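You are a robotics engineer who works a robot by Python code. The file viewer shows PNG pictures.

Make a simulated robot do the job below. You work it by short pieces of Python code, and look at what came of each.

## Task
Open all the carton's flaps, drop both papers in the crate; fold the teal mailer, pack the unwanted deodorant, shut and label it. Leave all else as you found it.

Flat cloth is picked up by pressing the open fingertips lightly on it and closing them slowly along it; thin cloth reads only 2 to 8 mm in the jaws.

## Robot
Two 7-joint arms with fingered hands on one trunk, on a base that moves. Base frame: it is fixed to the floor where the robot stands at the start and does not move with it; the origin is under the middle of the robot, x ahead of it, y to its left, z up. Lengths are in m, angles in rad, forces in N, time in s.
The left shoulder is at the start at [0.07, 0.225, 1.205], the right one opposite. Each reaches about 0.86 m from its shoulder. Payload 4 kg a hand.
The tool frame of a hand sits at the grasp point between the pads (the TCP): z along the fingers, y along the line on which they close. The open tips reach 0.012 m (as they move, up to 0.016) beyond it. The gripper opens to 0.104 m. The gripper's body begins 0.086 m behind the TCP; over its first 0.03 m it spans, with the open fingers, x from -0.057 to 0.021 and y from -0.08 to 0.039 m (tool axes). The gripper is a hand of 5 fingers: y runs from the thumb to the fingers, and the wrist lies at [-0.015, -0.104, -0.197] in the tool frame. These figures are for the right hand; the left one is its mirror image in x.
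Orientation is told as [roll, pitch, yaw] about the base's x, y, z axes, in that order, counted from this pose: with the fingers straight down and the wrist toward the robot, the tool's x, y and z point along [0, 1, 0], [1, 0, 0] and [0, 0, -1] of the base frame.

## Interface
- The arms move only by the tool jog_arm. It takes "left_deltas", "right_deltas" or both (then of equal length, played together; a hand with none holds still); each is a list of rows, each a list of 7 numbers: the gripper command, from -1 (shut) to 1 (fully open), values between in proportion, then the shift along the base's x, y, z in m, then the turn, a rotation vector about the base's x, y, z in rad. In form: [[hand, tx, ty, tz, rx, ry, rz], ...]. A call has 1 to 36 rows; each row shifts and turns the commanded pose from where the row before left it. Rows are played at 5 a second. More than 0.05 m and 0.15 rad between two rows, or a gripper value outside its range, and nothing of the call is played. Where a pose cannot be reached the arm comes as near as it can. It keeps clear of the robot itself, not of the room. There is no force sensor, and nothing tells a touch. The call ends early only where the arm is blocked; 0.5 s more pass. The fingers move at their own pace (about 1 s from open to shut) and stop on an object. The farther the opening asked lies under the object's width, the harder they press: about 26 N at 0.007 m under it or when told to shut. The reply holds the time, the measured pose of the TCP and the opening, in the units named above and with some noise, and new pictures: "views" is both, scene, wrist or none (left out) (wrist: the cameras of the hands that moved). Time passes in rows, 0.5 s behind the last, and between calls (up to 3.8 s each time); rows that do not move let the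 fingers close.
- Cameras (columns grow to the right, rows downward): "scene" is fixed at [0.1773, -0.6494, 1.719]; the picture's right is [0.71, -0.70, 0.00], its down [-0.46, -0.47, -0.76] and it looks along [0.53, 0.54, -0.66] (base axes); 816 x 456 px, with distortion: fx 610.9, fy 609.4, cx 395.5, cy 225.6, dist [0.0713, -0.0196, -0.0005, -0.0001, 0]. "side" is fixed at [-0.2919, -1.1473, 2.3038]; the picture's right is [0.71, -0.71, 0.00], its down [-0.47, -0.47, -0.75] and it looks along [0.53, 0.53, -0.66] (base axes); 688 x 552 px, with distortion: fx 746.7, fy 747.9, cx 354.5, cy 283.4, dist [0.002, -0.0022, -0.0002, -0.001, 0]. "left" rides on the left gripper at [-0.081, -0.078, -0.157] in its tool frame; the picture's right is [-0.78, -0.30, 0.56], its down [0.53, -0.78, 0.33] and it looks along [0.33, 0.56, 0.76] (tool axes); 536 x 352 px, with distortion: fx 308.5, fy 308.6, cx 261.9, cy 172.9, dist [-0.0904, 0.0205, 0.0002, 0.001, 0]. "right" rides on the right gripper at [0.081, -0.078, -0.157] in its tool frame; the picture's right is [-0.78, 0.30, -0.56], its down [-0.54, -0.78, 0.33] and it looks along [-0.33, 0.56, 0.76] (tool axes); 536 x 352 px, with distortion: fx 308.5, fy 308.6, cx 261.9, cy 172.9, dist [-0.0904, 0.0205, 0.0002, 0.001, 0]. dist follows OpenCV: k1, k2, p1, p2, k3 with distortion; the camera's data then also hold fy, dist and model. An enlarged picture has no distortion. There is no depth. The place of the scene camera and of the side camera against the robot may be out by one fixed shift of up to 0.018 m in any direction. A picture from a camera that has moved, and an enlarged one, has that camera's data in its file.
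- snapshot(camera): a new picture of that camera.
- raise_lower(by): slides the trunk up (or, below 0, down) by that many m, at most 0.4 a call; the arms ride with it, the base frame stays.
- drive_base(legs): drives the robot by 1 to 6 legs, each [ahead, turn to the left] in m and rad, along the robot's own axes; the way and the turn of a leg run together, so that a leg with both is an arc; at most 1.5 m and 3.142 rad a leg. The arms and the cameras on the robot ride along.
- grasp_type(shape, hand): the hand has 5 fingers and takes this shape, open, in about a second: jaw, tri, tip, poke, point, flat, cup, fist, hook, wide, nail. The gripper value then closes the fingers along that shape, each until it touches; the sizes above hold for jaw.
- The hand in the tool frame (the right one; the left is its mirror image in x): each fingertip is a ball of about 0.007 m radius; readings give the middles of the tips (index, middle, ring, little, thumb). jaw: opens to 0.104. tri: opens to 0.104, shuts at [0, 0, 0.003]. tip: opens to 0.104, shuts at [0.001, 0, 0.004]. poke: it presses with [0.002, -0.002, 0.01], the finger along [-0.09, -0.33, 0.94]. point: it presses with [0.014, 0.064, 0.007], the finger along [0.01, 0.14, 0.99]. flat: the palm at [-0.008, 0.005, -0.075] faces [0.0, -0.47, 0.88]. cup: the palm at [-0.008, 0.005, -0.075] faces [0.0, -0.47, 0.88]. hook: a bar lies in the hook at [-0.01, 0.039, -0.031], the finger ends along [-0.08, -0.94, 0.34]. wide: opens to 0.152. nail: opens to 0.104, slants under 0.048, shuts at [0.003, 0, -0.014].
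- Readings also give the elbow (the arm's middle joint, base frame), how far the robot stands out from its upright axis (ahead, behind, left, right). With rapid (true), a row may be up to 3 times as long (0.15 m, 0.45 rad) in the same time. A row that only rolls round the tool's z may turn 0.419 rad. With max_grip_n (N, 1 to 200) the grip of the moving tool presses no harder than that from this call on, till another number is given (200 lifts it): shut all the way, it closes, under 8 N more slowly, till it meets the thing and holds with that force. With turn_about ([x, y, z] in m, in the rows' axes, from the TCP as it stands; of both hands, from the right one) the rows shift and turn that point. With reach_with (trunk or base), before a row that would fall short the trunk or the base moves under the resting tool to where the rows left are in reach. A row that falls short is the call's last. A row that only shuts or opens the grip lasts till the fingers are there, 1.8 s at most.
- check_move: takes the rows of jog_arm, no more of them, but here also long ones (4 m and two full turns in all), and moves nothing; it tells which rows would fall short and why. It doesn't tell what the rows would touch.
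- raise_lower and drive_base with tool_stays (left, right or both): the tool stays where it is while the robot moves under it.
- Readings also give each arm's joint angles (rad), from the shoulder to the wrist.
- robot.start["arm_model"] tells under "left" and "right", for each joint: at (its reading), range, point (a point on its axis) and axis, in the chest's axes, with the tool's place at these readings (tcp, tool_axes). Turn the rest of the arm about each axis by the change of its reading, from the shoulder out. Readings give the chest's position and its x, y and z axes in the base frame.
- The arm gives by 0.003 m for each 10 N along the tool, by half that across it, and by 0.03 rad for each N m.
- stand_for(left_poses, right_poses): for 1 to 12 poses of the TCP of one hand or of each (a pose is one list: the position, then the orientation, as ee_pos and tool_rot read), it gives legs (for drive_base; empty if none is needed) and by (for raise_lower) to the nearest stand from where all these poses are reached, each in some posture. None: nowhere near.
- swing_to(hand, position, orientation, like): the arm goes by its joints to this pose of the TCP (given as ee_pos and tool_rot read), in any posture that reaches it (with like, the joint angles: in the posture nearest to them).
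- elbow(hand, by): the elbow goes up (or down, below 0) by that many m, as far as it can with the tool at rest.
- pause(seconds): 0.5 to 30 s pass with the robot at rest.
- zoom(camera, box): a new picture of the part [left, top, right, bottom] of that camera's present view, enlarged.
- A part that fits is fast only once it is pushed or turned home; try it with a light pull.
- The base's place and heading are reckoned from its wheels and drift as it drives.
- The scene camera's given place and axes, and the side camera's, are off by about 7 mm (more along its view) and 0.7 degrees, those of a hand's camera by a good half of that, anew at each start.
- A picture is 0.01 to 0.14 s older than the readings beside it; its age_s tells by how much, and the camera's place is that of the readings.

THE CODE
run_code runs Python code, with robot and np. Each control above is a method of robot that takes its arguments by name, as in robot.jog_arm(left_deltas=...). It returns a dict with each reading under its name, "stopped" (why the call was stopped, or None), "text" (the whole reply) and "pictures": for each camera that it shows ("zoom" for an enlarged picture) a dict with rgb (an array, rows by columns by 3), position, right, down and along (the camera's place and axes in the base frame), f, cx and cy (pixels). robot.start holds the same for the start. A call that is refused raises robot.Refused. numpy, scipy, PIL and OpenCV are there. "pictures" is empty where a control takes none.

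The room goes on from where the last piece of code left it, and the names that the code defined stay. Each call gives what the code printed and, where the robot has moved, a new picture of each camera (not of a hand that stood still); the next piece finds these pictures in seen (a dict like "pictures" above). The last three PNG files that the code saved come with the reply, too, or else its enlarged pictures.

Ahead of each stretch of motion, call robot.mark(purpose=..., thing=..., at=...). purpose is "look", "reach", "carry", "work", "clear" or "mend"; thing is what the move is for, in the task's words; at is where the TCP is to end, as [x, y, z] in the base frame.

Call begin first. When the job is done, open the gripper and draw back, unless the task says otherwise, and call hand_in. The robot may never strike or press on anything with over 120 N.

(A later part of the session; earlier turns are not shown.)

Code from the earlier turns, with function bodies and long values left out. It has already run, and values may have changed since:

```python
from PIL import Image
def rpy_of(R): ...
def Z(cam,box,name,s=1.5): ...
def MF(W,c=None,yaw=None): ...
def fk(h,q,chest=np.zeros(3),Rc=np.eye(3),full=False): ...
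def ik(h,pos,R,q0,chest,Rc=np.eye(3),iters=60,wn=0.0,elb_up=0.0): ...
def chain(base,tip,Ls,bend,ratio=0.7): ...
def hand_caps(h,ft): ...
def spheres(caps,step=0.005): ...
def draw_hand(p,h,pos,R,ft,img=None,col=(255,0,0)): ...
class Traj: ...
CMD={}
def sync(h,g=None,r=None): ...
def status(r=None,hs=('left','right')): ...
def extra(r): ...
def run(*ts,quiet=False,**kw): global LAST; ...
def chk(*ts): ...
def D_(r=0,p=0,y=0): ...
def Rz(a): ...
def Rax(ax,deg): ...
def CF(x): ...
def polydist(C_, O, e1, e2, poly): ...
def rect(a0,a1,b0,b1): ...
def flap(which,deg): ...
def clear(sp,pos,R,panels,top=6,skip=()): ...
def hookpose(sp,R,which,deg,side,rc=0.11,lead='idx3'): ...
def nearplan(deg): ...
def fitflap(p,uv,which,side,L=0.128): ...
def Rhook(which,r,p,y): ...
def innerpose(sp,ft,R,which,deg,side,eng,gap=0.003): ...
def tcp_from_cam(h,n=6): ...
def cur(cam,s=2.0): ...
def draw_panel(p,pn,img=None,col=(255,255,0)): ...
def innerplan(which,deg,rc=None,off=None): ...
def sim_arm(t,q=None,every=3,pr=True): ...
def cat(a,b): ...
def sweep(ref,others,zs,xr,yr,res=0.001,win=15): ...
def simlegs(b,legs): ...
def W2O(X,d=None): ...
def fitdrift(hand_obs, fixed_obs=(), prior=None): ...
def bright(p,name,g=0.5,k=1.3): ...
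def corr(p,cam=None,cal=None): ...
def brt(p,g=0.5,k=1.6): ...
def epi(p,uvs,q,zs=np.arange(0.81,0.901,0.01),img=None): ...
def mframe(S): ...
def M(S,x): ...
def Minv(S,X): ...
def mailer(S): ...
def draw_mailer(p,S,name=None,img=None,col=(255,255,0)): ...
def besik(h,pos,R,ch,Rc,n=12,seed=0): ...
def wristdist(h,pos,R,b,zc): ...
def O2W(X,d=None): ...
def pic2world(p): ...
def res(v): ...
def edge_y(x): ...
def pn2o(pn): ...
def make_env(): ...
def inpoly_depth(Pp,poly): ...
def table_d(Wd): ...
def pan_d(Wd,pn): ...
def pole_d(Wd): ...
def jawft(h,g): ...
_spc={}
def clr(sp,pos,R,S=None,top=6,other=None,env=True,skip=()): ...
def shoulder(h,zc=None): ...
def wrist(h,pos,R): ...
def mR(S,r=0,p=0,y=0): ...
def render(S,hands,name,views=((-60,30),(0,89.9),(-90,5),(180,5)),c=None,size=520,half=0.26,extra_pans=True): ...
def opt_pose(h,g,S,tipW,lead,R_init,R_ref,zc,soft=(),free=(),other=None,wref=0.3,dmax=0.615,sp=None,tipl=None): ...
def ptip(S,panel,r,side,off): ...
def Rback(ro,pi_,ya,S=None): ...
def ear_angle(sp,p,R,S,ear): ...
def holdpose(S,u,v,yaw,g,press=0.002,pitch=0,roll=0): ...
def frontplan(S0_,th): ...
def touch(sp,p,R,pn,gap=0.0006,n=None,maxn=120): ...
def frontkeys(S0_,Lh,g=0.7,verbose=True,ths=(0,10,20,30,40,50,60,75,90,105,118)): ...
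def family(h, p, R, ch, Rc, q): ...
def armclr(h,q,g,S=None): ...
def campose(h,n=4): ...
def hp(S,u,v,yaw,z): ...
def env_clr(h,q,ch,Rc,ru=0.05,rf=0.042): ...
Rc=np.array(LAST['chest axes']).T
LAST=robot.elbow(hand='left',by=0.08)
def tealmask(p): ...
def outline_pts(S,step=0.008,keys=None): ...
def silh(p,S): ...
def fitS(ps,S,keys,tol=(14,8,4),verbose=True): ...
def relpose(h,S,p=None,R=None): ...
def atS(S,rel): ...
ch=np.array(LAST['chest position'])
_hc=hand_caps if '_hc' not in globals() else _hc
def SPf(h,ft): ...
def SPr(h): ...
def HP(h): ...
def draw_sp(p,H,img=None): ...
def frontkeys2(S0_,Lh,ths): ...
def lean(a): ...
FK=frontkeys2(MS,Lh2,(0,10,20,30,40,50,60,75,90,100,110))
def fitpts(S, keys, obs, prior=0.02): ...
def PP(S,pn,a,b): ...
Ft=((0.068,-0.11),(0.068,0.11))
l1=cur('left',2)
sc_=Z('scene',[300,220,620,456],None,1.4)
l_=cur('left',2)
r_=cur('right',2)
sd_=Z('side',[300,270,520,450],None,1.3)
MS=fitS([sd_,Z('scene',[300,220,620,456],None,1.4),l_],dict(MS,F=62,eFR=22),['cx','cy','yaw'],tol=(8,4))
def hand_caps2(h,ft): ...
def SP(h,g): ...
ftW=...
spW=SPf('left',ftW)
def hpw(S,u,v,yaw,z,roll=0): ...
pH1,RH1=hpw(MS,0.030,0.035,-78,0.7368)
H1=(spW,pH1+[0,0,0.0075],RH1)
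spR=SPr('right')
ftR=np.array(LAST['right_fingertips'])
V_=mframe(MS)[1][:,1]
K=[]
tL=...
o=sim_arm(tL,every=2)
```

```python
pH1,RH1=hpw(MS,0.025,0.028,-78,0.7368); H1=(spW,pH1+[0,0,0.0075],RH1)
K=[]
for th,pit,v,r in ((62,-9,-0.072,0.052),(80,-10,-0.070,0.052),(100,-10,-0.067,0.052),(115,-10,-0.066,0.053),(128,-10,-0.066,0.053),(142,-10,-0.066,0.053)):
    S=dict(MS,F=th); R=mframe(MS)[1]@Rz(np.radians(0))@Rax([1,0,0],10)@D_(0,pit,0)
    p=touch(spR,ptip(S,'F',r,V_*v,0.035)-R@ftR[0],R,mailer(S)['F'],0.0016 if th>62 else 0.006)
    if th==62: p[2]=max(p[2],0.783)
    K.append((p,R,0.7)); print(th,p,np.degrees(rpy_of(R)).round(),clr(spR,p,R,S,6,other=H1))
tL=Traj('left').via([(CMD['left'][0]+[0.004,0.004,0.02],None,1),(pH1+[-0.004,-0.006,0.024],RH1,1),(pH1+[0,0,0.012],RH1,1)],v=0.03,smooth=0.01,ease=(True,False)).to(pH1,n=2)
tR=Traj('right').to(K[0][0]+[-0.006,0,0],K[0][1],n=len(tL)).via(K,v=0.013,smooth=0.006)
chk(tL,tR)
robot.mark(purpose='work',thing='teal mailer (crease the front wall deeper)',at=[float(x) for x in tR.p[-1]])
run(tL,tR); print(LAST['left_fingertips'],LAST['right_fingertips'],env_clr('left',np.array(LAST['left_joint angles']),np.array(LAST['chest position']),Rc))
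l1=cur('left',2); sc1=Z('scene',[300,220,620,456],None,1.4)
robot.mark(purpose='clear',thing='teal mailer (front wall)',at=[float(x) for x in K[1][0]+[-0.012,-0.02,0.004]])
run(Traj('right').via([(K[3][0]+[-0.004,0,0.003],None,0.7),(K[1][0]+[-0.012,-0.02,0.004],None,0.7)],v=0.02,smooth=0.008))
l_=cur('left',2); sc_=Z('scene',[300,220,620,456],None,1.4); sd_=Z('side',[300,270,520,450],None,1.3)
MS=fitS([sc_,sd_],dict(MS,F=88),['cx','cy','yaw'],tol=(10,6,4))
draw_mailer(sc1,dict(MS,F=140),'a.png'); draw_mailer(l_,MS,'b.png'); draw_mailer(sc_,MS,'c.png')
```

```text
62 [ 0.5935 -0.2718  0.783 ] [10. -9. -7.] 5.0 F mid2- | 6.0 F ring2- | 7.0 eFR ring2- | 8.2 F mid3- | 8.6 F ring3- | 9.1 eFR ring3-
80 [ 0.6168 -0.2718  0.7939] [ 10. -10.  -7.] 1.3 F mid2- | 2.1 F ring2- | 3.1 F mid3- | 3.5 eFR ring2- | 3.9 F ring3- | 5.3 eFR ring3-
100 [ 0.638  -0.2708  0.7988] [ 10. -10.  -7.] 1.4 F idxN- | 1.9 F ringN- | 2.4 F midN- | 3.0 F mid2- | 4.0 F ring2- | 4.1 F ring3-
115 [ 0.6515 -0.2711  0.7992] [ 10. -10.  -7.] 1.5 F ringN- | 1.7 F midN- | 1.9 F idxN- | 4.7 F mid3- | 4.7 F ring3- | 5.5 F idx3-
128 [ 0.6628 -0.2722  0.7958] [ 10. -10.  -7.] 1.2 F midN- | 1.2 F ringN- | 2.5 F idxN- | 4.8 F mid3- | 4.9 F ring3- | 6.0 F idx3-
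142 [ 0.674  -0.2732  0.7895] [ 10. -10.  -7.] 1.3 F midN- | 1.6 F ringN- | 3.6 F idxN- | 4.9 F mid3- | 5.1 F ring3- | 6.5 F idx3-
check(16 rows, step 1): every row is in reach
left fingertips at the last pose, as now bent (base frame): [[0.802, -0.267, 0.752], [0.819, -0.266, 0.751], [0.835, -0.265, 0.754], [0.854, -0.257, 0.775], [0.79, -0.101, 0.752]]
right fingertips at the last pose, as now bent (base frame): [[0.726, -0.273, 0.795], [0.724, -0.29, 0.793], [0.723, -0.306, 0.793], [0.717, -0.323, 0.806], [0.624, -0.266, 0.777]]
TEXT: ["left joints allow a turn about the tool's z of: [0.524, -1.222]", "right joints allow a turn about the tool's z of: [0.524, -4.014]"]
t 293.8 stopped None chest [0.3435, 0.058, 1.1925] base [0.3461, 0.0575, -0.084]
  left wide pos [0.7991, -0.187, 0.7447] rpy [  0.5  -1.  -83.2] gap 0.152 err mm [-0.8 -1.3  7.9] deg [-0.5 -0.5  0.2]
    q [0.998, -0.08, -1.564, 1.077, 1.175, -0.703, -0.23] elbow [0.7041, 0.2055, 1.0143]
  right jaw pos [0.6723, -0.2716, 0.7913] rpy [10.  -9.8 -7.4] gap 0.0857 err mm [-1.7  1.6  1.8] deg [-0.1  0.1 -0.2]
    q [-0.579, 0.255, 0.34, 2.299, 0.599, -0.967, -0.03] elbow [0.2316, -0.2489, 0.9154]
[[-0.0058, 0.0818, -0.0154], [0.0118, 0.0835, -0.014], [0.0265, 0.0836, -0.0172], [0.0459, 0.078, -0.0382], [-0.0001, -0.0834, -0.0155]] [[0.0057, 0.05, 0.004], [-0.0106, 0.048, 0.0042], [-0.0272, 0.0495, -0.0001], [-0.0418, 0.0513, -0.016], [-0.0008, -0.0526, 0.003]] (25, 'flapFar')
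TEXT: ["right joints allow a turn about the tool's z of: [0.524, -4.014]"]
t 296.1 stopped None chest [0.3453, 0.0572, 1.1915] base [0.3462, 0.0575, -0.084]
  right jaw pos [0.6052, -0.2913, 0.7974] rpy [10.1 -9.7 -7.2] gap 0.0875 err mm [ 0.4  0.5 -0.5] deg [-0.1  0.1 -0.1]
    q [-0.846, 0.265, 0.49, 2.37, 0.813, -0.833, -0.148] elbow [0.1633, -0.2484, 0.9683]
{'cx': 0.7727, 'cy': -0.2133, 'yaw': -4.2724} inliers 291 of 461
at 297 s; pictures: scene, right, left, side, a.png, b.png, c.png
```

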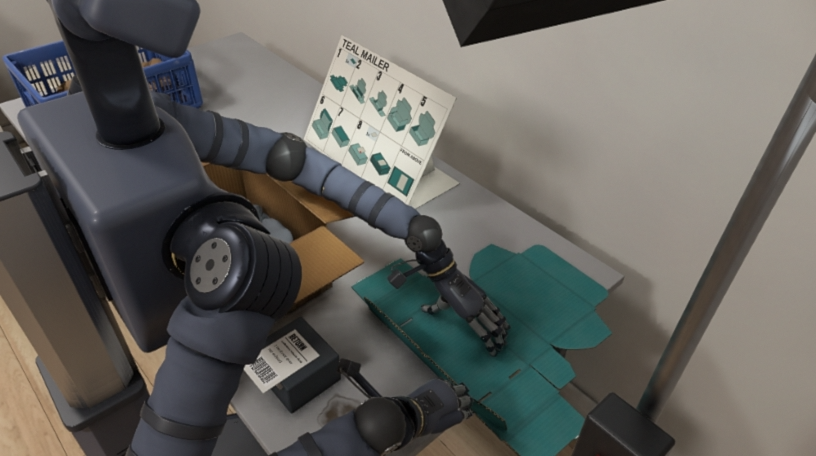

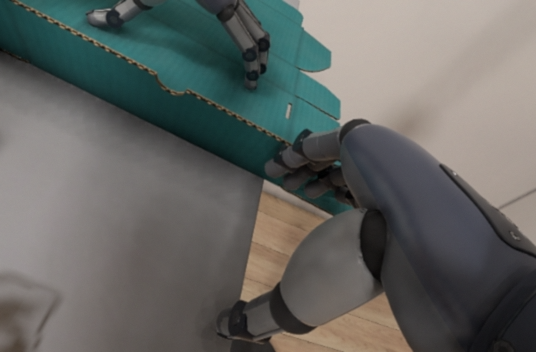

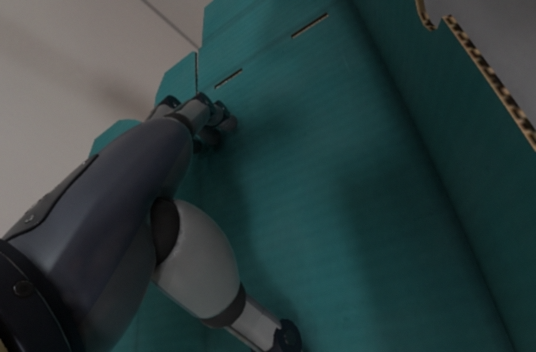

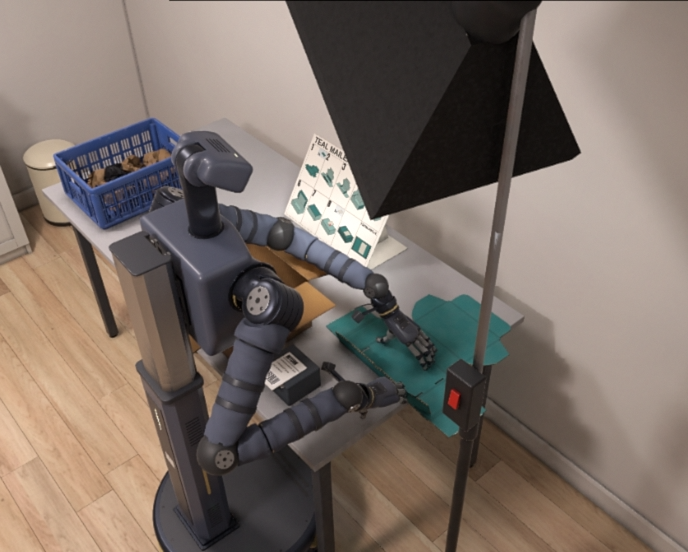

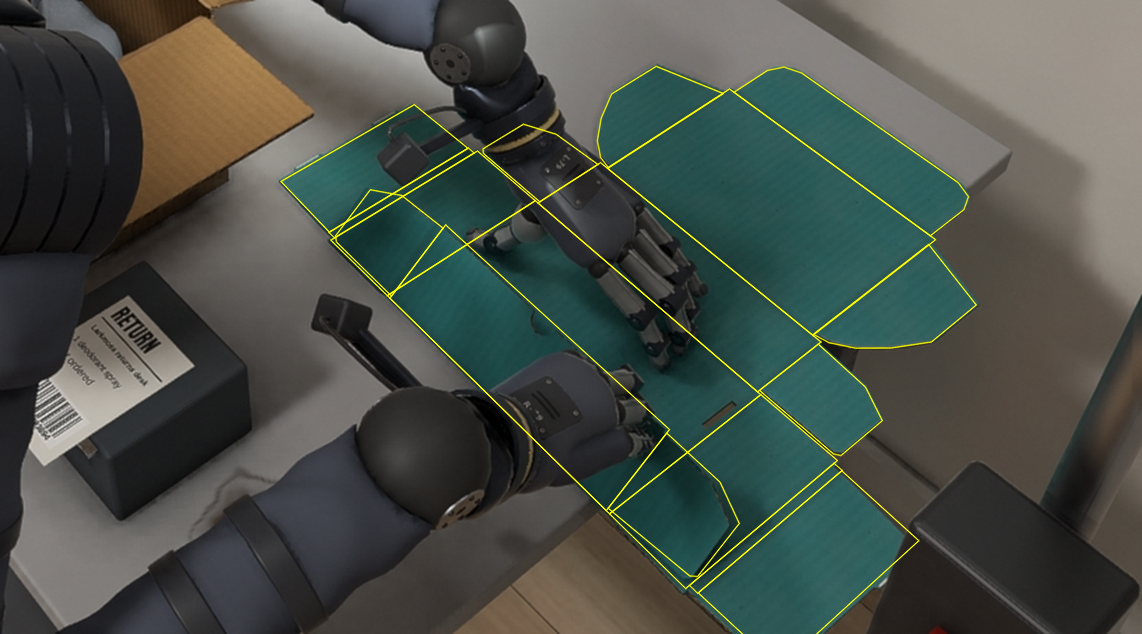

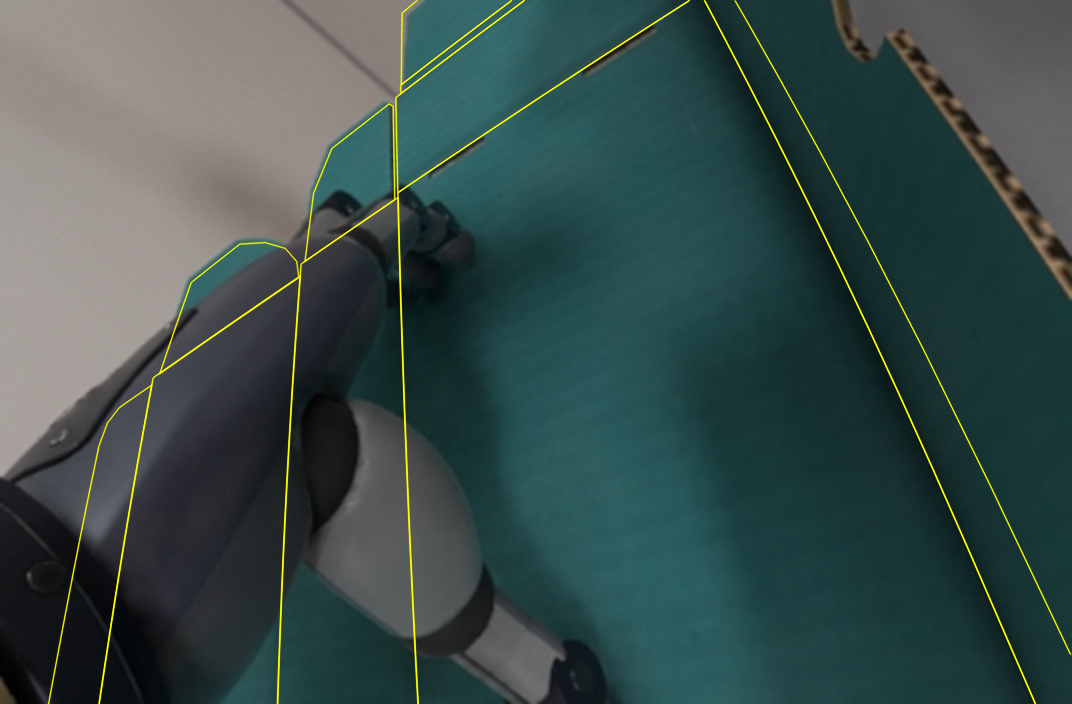

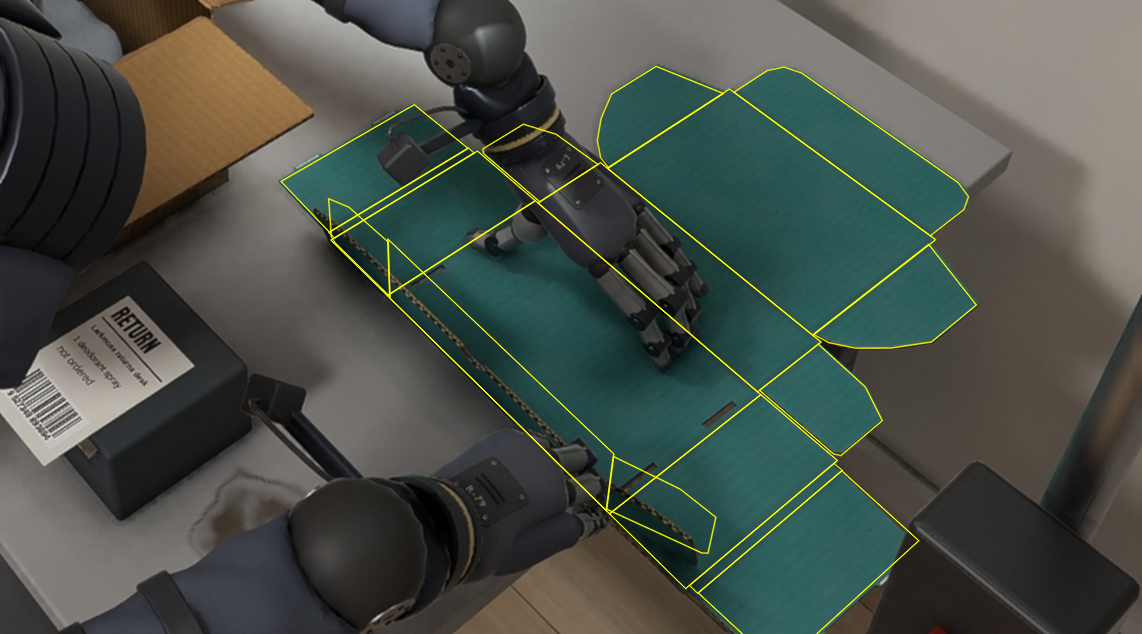

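```python
l_=cur('left',2); r_=cur('right',2)
MS=fitpts(dict(MS,F=72),['F','eFR'],[(l_,(975,140),'F',Ft),(l_,(1050,255),'F',Ft),(sc_,(450,342),'F',Ft),(sc_,(530,420),'F',Ft),(sc_,(675,530),'eFR',(0.045,0.062)),(sc_,(692,548),'eFR',(0.07,0.049))])
print(clr(*HP('right'),MS,6))
bright(Z('right',[230,100,380,220],None,1.6),'a.png',0.7,1.2); bright(Z('side',[365,365,445,440],None,1.4),'b.png',0.7,1.2); draw_mailer(l_,MS,'c.png')
```

```text
{'F': 72.3268, 'eFR': 9.6915} [ -2.   3.  -5.  -6. -22. -14.  -3.  -1.]
4.8 F mid2- | 6.6 F mid3- | 7.4 eFR mid2- | 8.2 eFR ring2- | 8.3 F ring2- | 8.7 F idx2-
at 303 s; pictures: a.png, b.png, c.png
```

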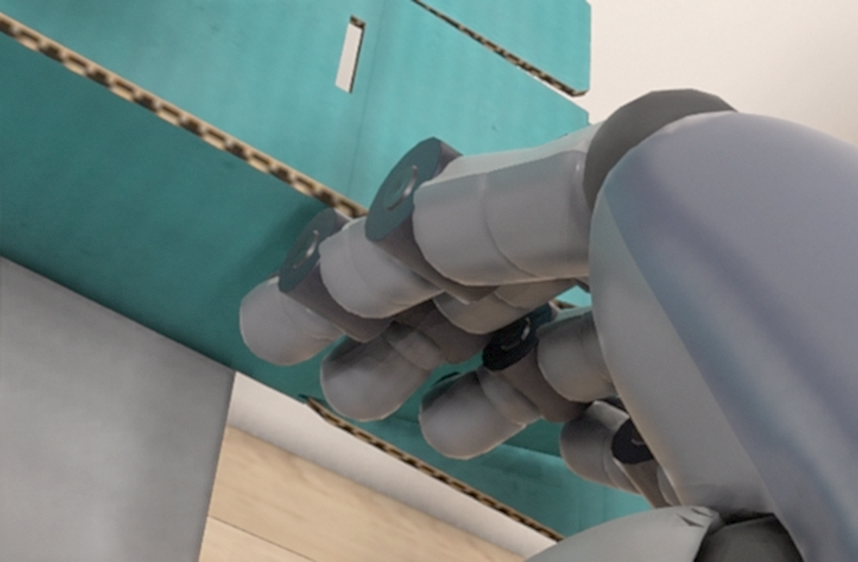

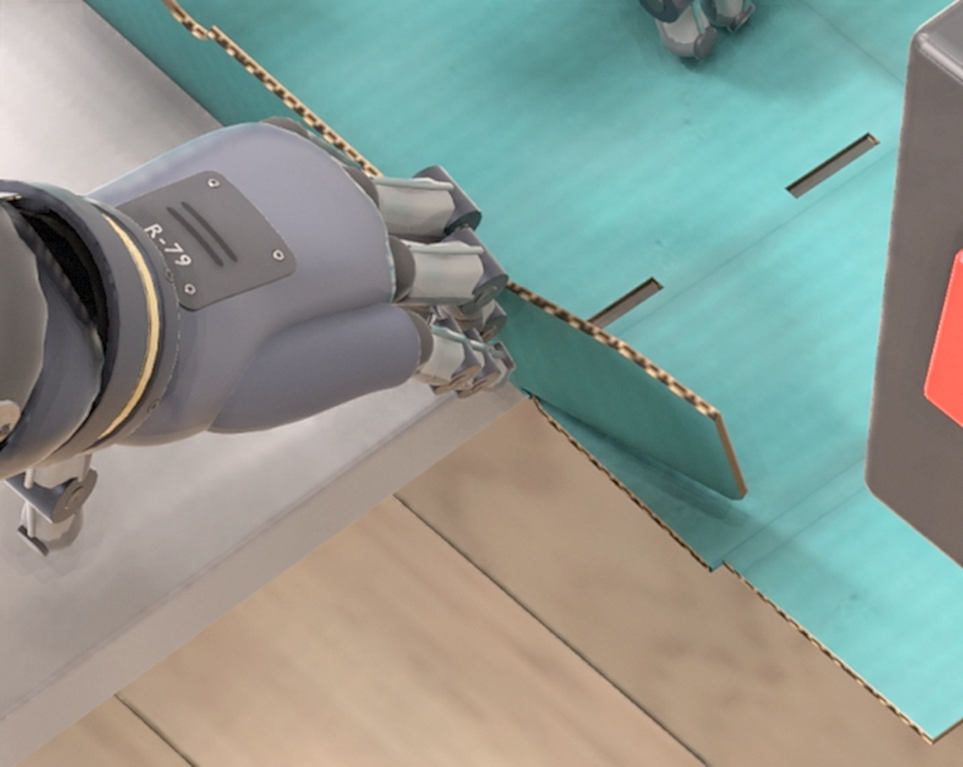

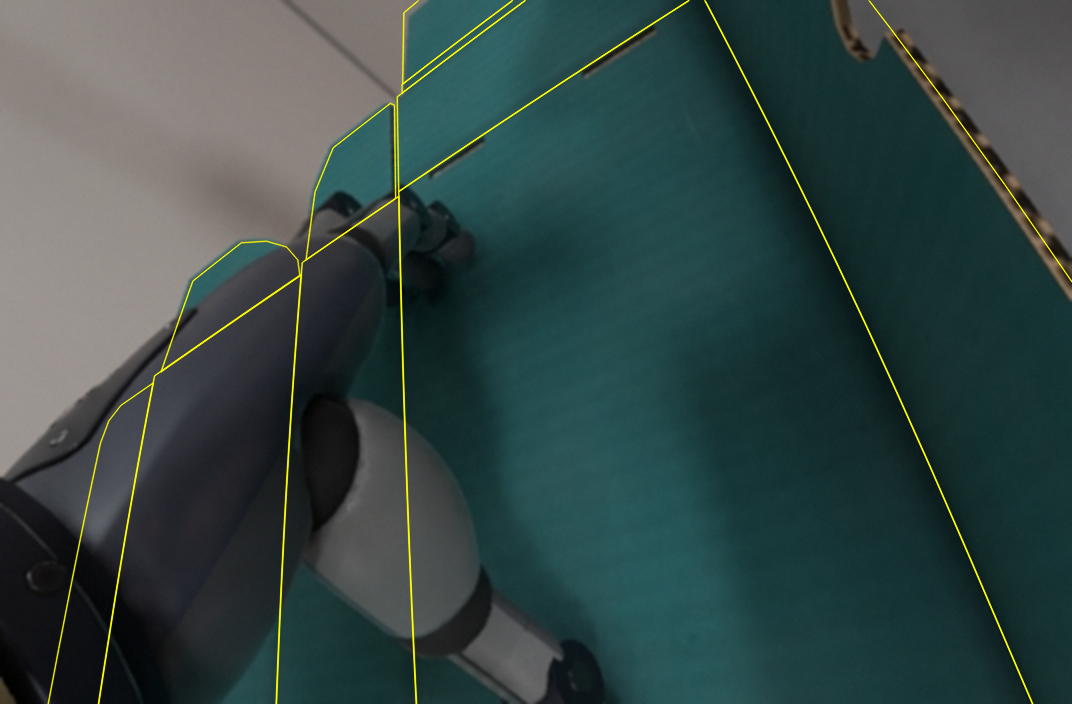

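```python
im=l1['rgb'].copy()
for th,col in ((125,(255,0,0)),(133,(0,255,0)),(141,(255,255,0))): im=draw_panel(l1,mailer(dict(MS,F=th))['F'],im,col)
Image.fromarray(im).save('a.png'); bright(sc1,'b.png',0.6,1.3)
bright(Z('side',[285,195,385,310],None,1.8),'c.png',0.9,1.0)
```

```text
at 307 s; pictures: a.png, b.png, c.png
```

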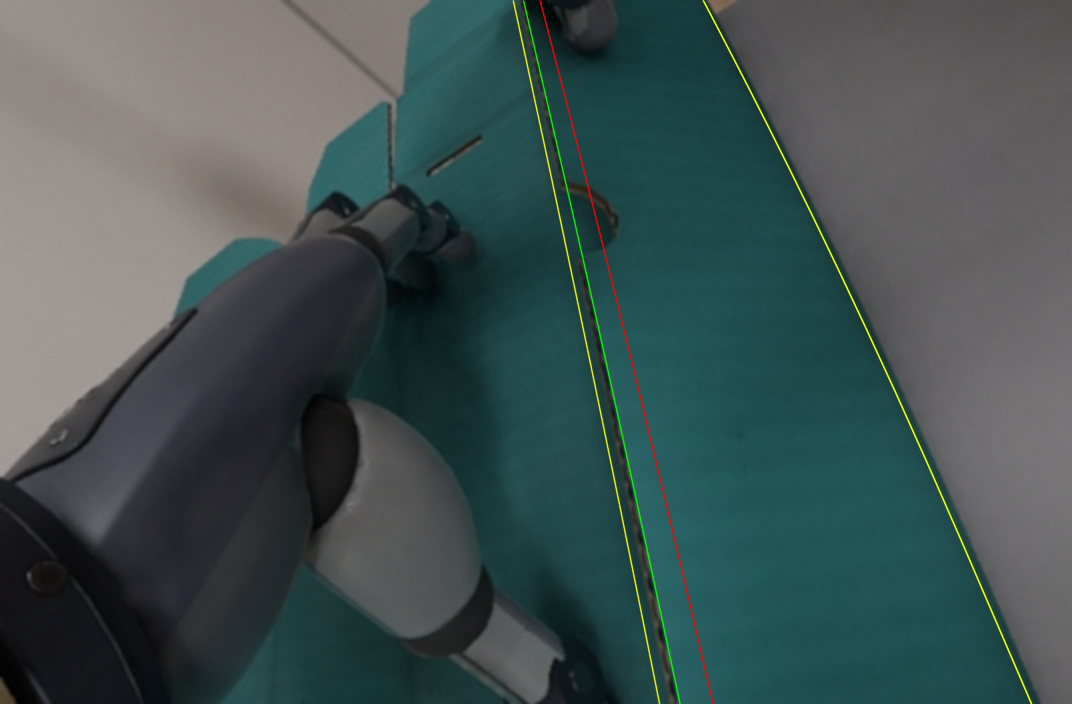

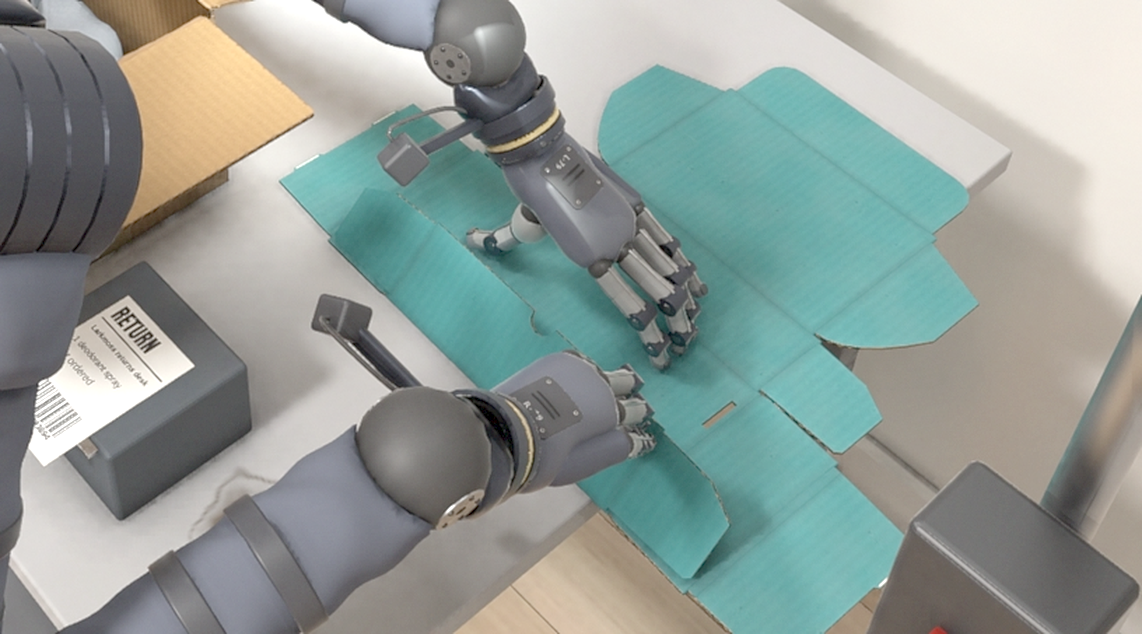

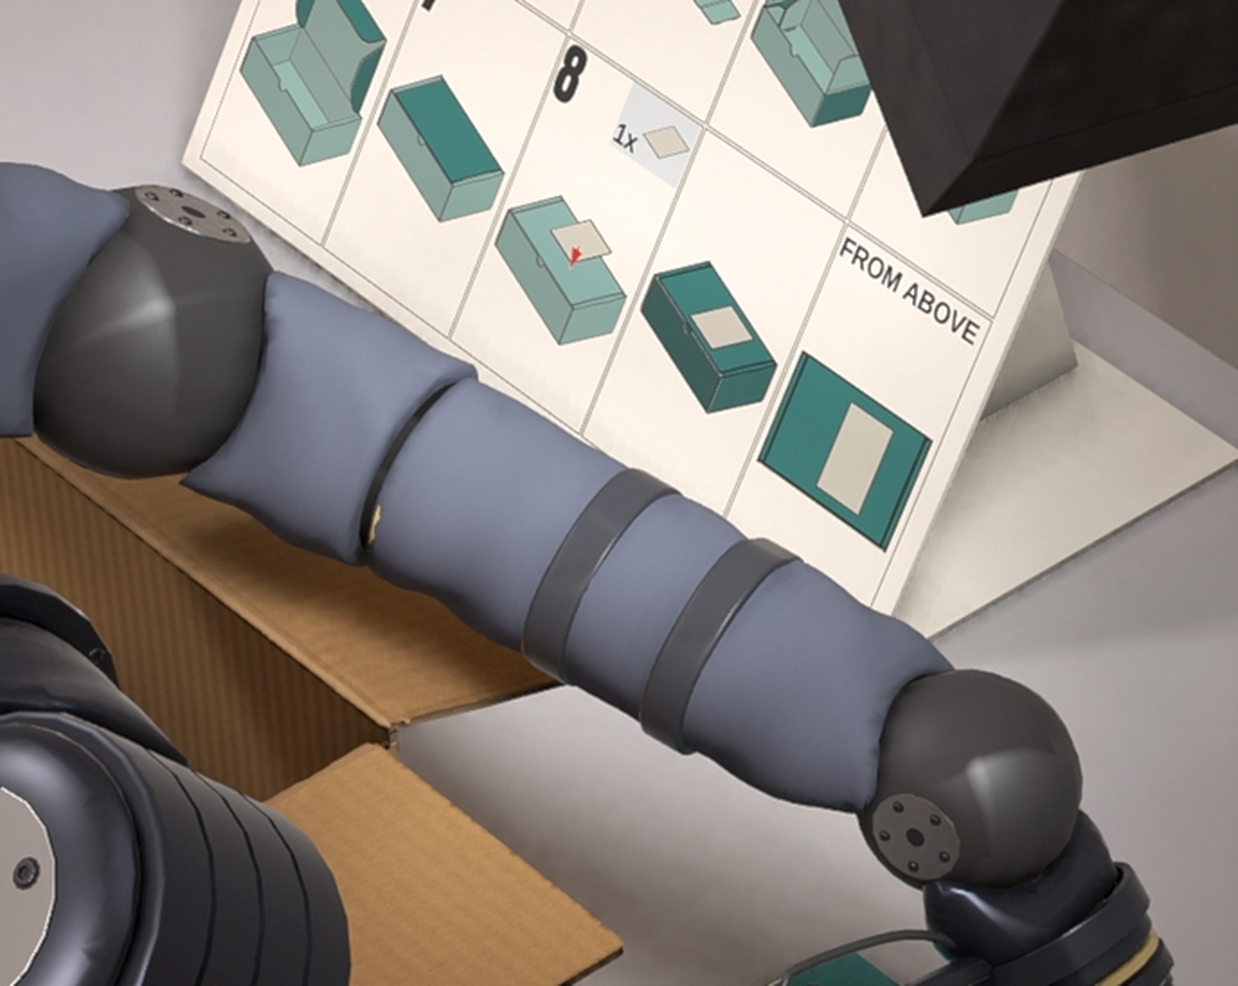

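```python
spR=SPr('right'); ftR=np.array(LAST['right_fingertips']); V_=mframe(MS)[1][:,1]; H1=HP('left'); K=[]
for th,pit,v,r in ((85,-10,-0.074,0.052),(105,-10,-0.069,0.052),(125,-8,-0.066,0.053),(145,-4,-0.066,0.054),(165,0,-0.066,0.055)):
    S=dict(MS,F=th); R=mframe(MS)[1]@Rz(np.radians(-2))@Rax([1,0,0],np.interp(th,[100,165],[10,3]))@D_(0,pit,0)
    p=touch(spR,ptip(S,'F',r,V_*v,0.035)-R@ftR[0],R,mailer(S)['F'],0.0016)
    K.append((p,R,0.7)); print(th,p,np.degrees(rpy_of(R)).round(),clr(spR,p,R,S,6,other=H1),'||',clr(*H1,S,2,skip=('base','table','R','L','B','eBR','eBL')))
tR=Traj('right').via(K,v=0.016,smooth=0.006); chk(tR)
robot.mark(purpose='work',thing='teal mailer (crease the front wall flat)',at=[float(x) for x in tR.p[-1]])
run(tR); print(LAST['right_fingertips'])
l1=cur('left',2)
robot.mark(purpose='clear',thing='teal mailer (front wall)',at=[float(x) for x in K[0][0]+[-0.012,-0.045,0.002]])
run(Traj('right').via([(K[2][0]+[-0.004,0,0.005],K[2][1],0.7),(K[0][0]+[-0.006,-0.01,0.004],K[0][1],0.7),(K[0][0]+[-0.014,-0.045,0.002],None,0.7)],v=0.022,smooth=0.008))
l_=cur('left',2); sc_=Z('scene',[300,220,620,456],None,1.4); sd_=Z('side',[300,270,520,450],None,1.3)
MS=fitS([sc_,sd_],dict(MS,F=86),['cx','cy','yaw'],tol=(10,6,4))
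im=l1['rgb'].copy()
for th,col in ((150,(255,0,0)),(165,(255,255,0))): im=draw_panel(l1,mailer(dict(MS,F=th))['F'],im,col)
Image.fromarray(im).save('a.png'); draw_mailer(l_,MS,'b.png'); draw_mailer(sc_,MS,'c.png')
```

```text
85 [ 0.6249 -0.2798  0.7962] [ 10. -10.  -8.] 1.3 F mid2- | 1.8 F ring2- | 2.1 eFR ring2- | 2.2 F idxN- | 3.1 F mid3- | 3.6 F ring3- || 
105 [ 0.6436 -0.2762  0.799 ] [ 10. -10.  -8.] 1.2 F idxN- | 1.9 F midN- | 3.0 F ringN- | 4.4 F mid3- | 4.5 F idx3- | 5.6 F mid2- || 
125 [ 0.6616 -0.275   0.7986] [ 7. -8. -7.] 1.2 F midN- | 2.1 F idxN- | 3.2 F ringN- | 4.7 F mid3- | 5.5 F idx3- | 6.7 F ring3- || 22.9 F th1+ | 26.4 F th2+
145 [ 0.6782 -0.2767  0.7937] [ 5. -4. -7.] 1.4 F midN- | 3.2 F idxN- | 4.3 F ringN- | 4.9 F mid3- | 6.0 F idx3- | 7.8 F ring3- || 10.0 F th2+ | 11.8 F th1-
165 [ 0.6919 -0.2779  0.7819] [ 3.  0. -6.] 1.3 F midN- | 3.6 F idxN- | 4.0 F mid3- | 5.0 F idx3- | 5.2 F ringN- | 7.8 F ring3- || 3.1 F th2- | 4.8 F th3-
check(8 rows, step 1): every row is in reach
right fingertips at the last pose, as now bent (base frame): [[0.744, -0.277, 0.777], [0.742, -0.294, 0.777], [0.741, -0.31, 0.78], [0.738, -0.326, 0.795], [0.641, -0.272, 0.778]]
TEXT: ["right joints allow a turn about the tool's z of: [0.873, -4.014]"]
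t 309.4 stopped None chest [0.3429, 0.0596, 1.1913] base [0.346, 0.0575, -0.085]
  right jaw pos [0.6894, -0.2789, 0.7924] rpy [ 2.9 -1.9 -6.4] gap 0.0845 err mm [-2.5 -1.  10.5] deg [-0.3 -1.9 -0.1]
    q [-0.4, 0.293, 0.246, 2.281, 0.401, -1.241, 0.056] elbow [0.2871, -0.2627, 0.8928]
[[0.0068, 0.0442, 0.0044], [-0.0115, 0.0486, 0.0031], [-0.0277, 0.0507, 0.0008], [-0.0418, 0.0513, -0.016], [0.0001, -0.0529, 0.0026]]
TEXT: ["right joints allow a turn about the tool's z of: [0.698, -3.84]"]
t 312.1 stopped None chest [0.3444, 0.058, 1.1917] base [0.3461, 0.0575, -0.084]
  right jaw pos [0.6106, -0.3246, 0.7981] rpy [ 9.9 -9.6 -8. ] gap 0.0874 err mm [-0.3  0.2 -0.1] deg [-0.2  0.3 -0. ]
    q [-0.826, 0.33, 0.553, 2.307, 0.895, -0.838, -0.154] elbow [0.1728, -0.269, 0.9686]
{'cx': 0.78, 'cy': -0.2129, 'yaw': -1.3309} inliers 280 of 464
at 313 s; pictures: scene, right, side, a.png, b.png, c.png
```

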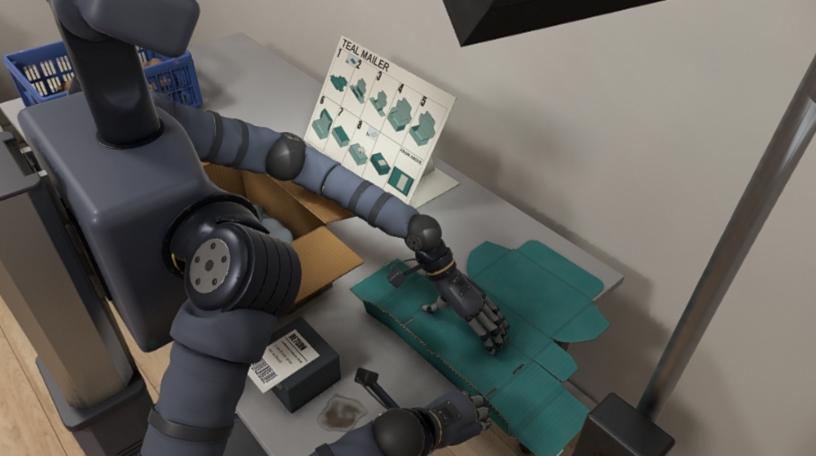

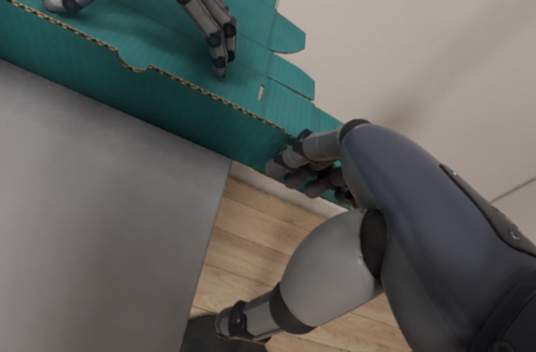

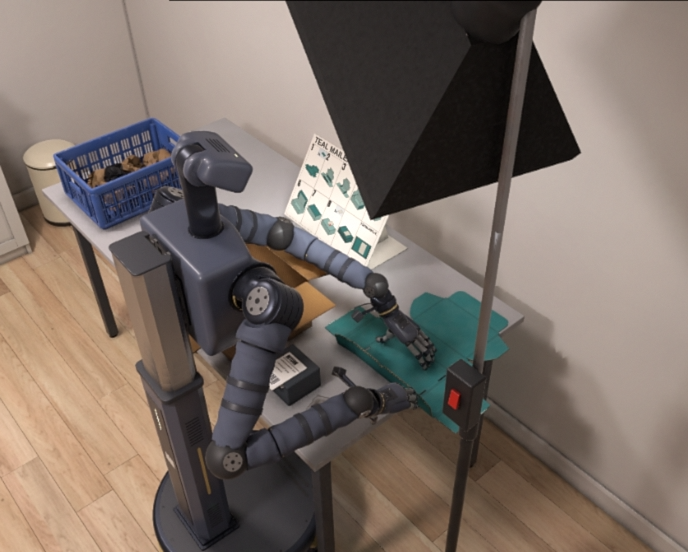

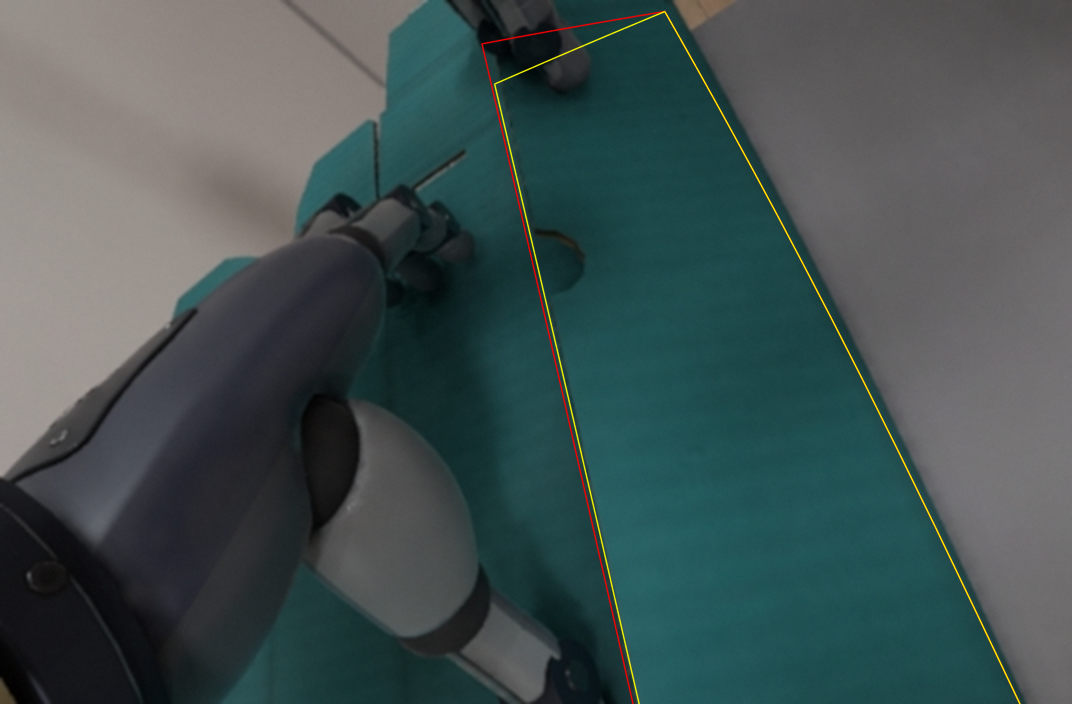

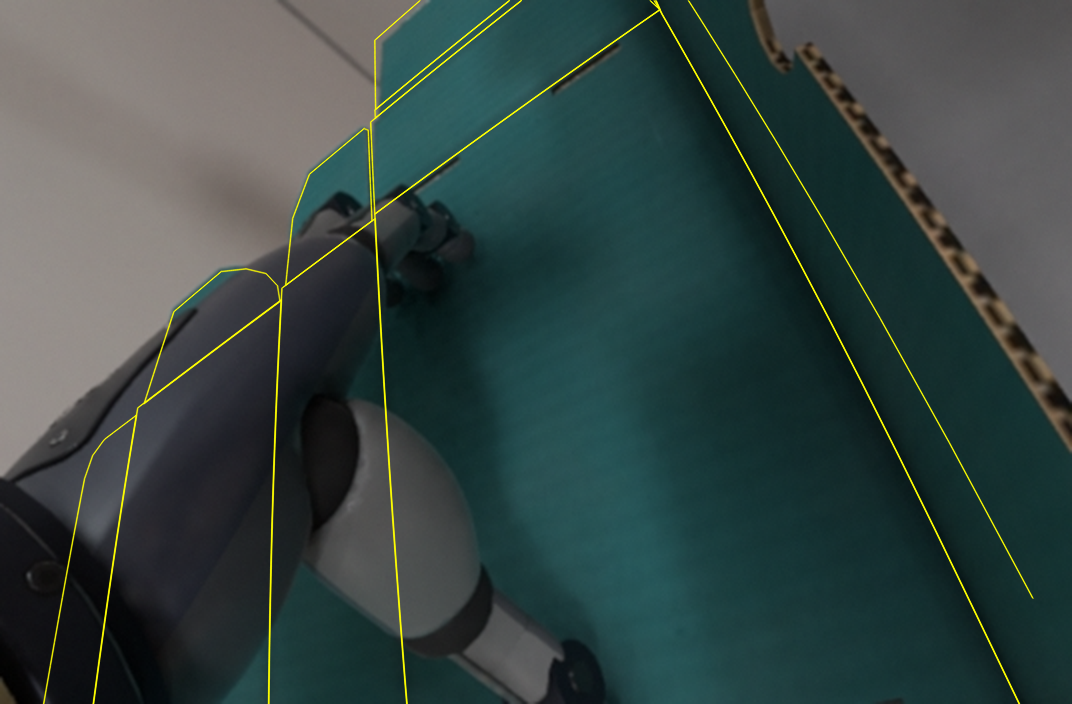

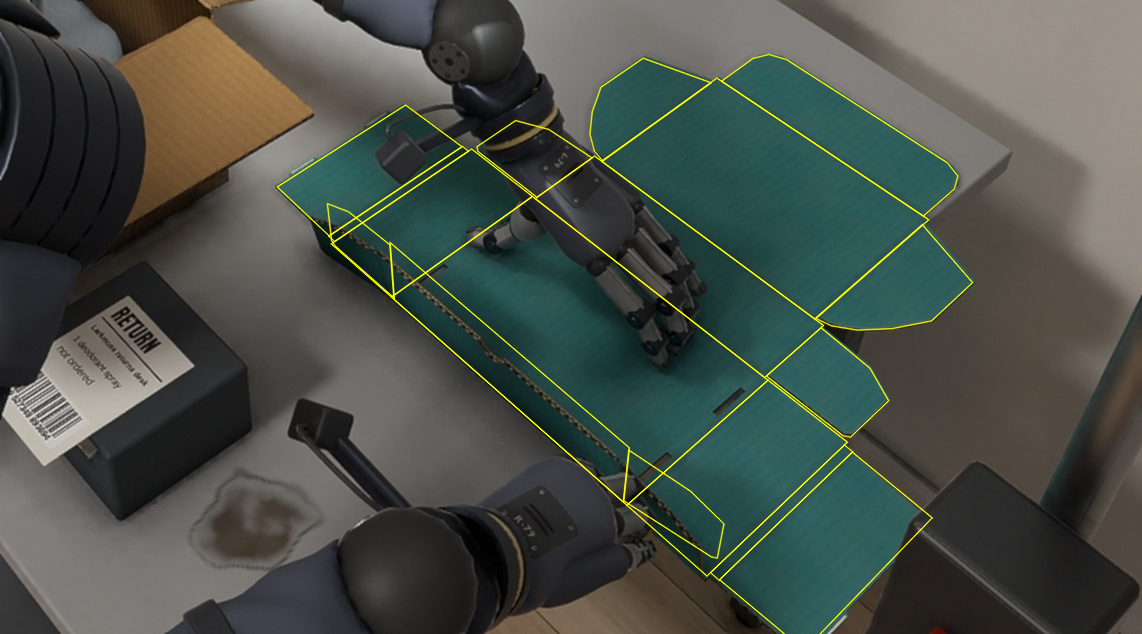

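```python
sL=Z('scene',[350,265,450,345],None,1.6); sR=Z('side',[365,365,455,445],None,1.6); r_=cur('right',2)
MS=fitpts(dict(MS,F=75),['F'],[(l_,(900,178),'F',Ft),(l_,(1050,400),'F',Ft),(sc_,(450,320),'F',Ft),(sc_,(560,408),'F',Ft)])
MS.update(eFL=-10,eFR=0)
print(clr(*HP('right'),MS,6))
bright(dict(sL,rgb=draw_mailer(sL,MS)),'a.png',0.7,1.2); bright(dict(sR,rgb=draw_mailer(sR,MS)),'b.png',0.7,1.2); draw_mailer(r_,MS,'c.png')
```

```text
{'F': 76.3032} [-1.  1. -4.  2.]
16.6 eFR mid2- | 17.8 F idxN- | 17.8 eFR idxN- | 18.4 eFR mid3- | 19.0 F idx2- | 19.5 eFR idx3-
at 314 s; pictures: a.png, b.png, c.png
```

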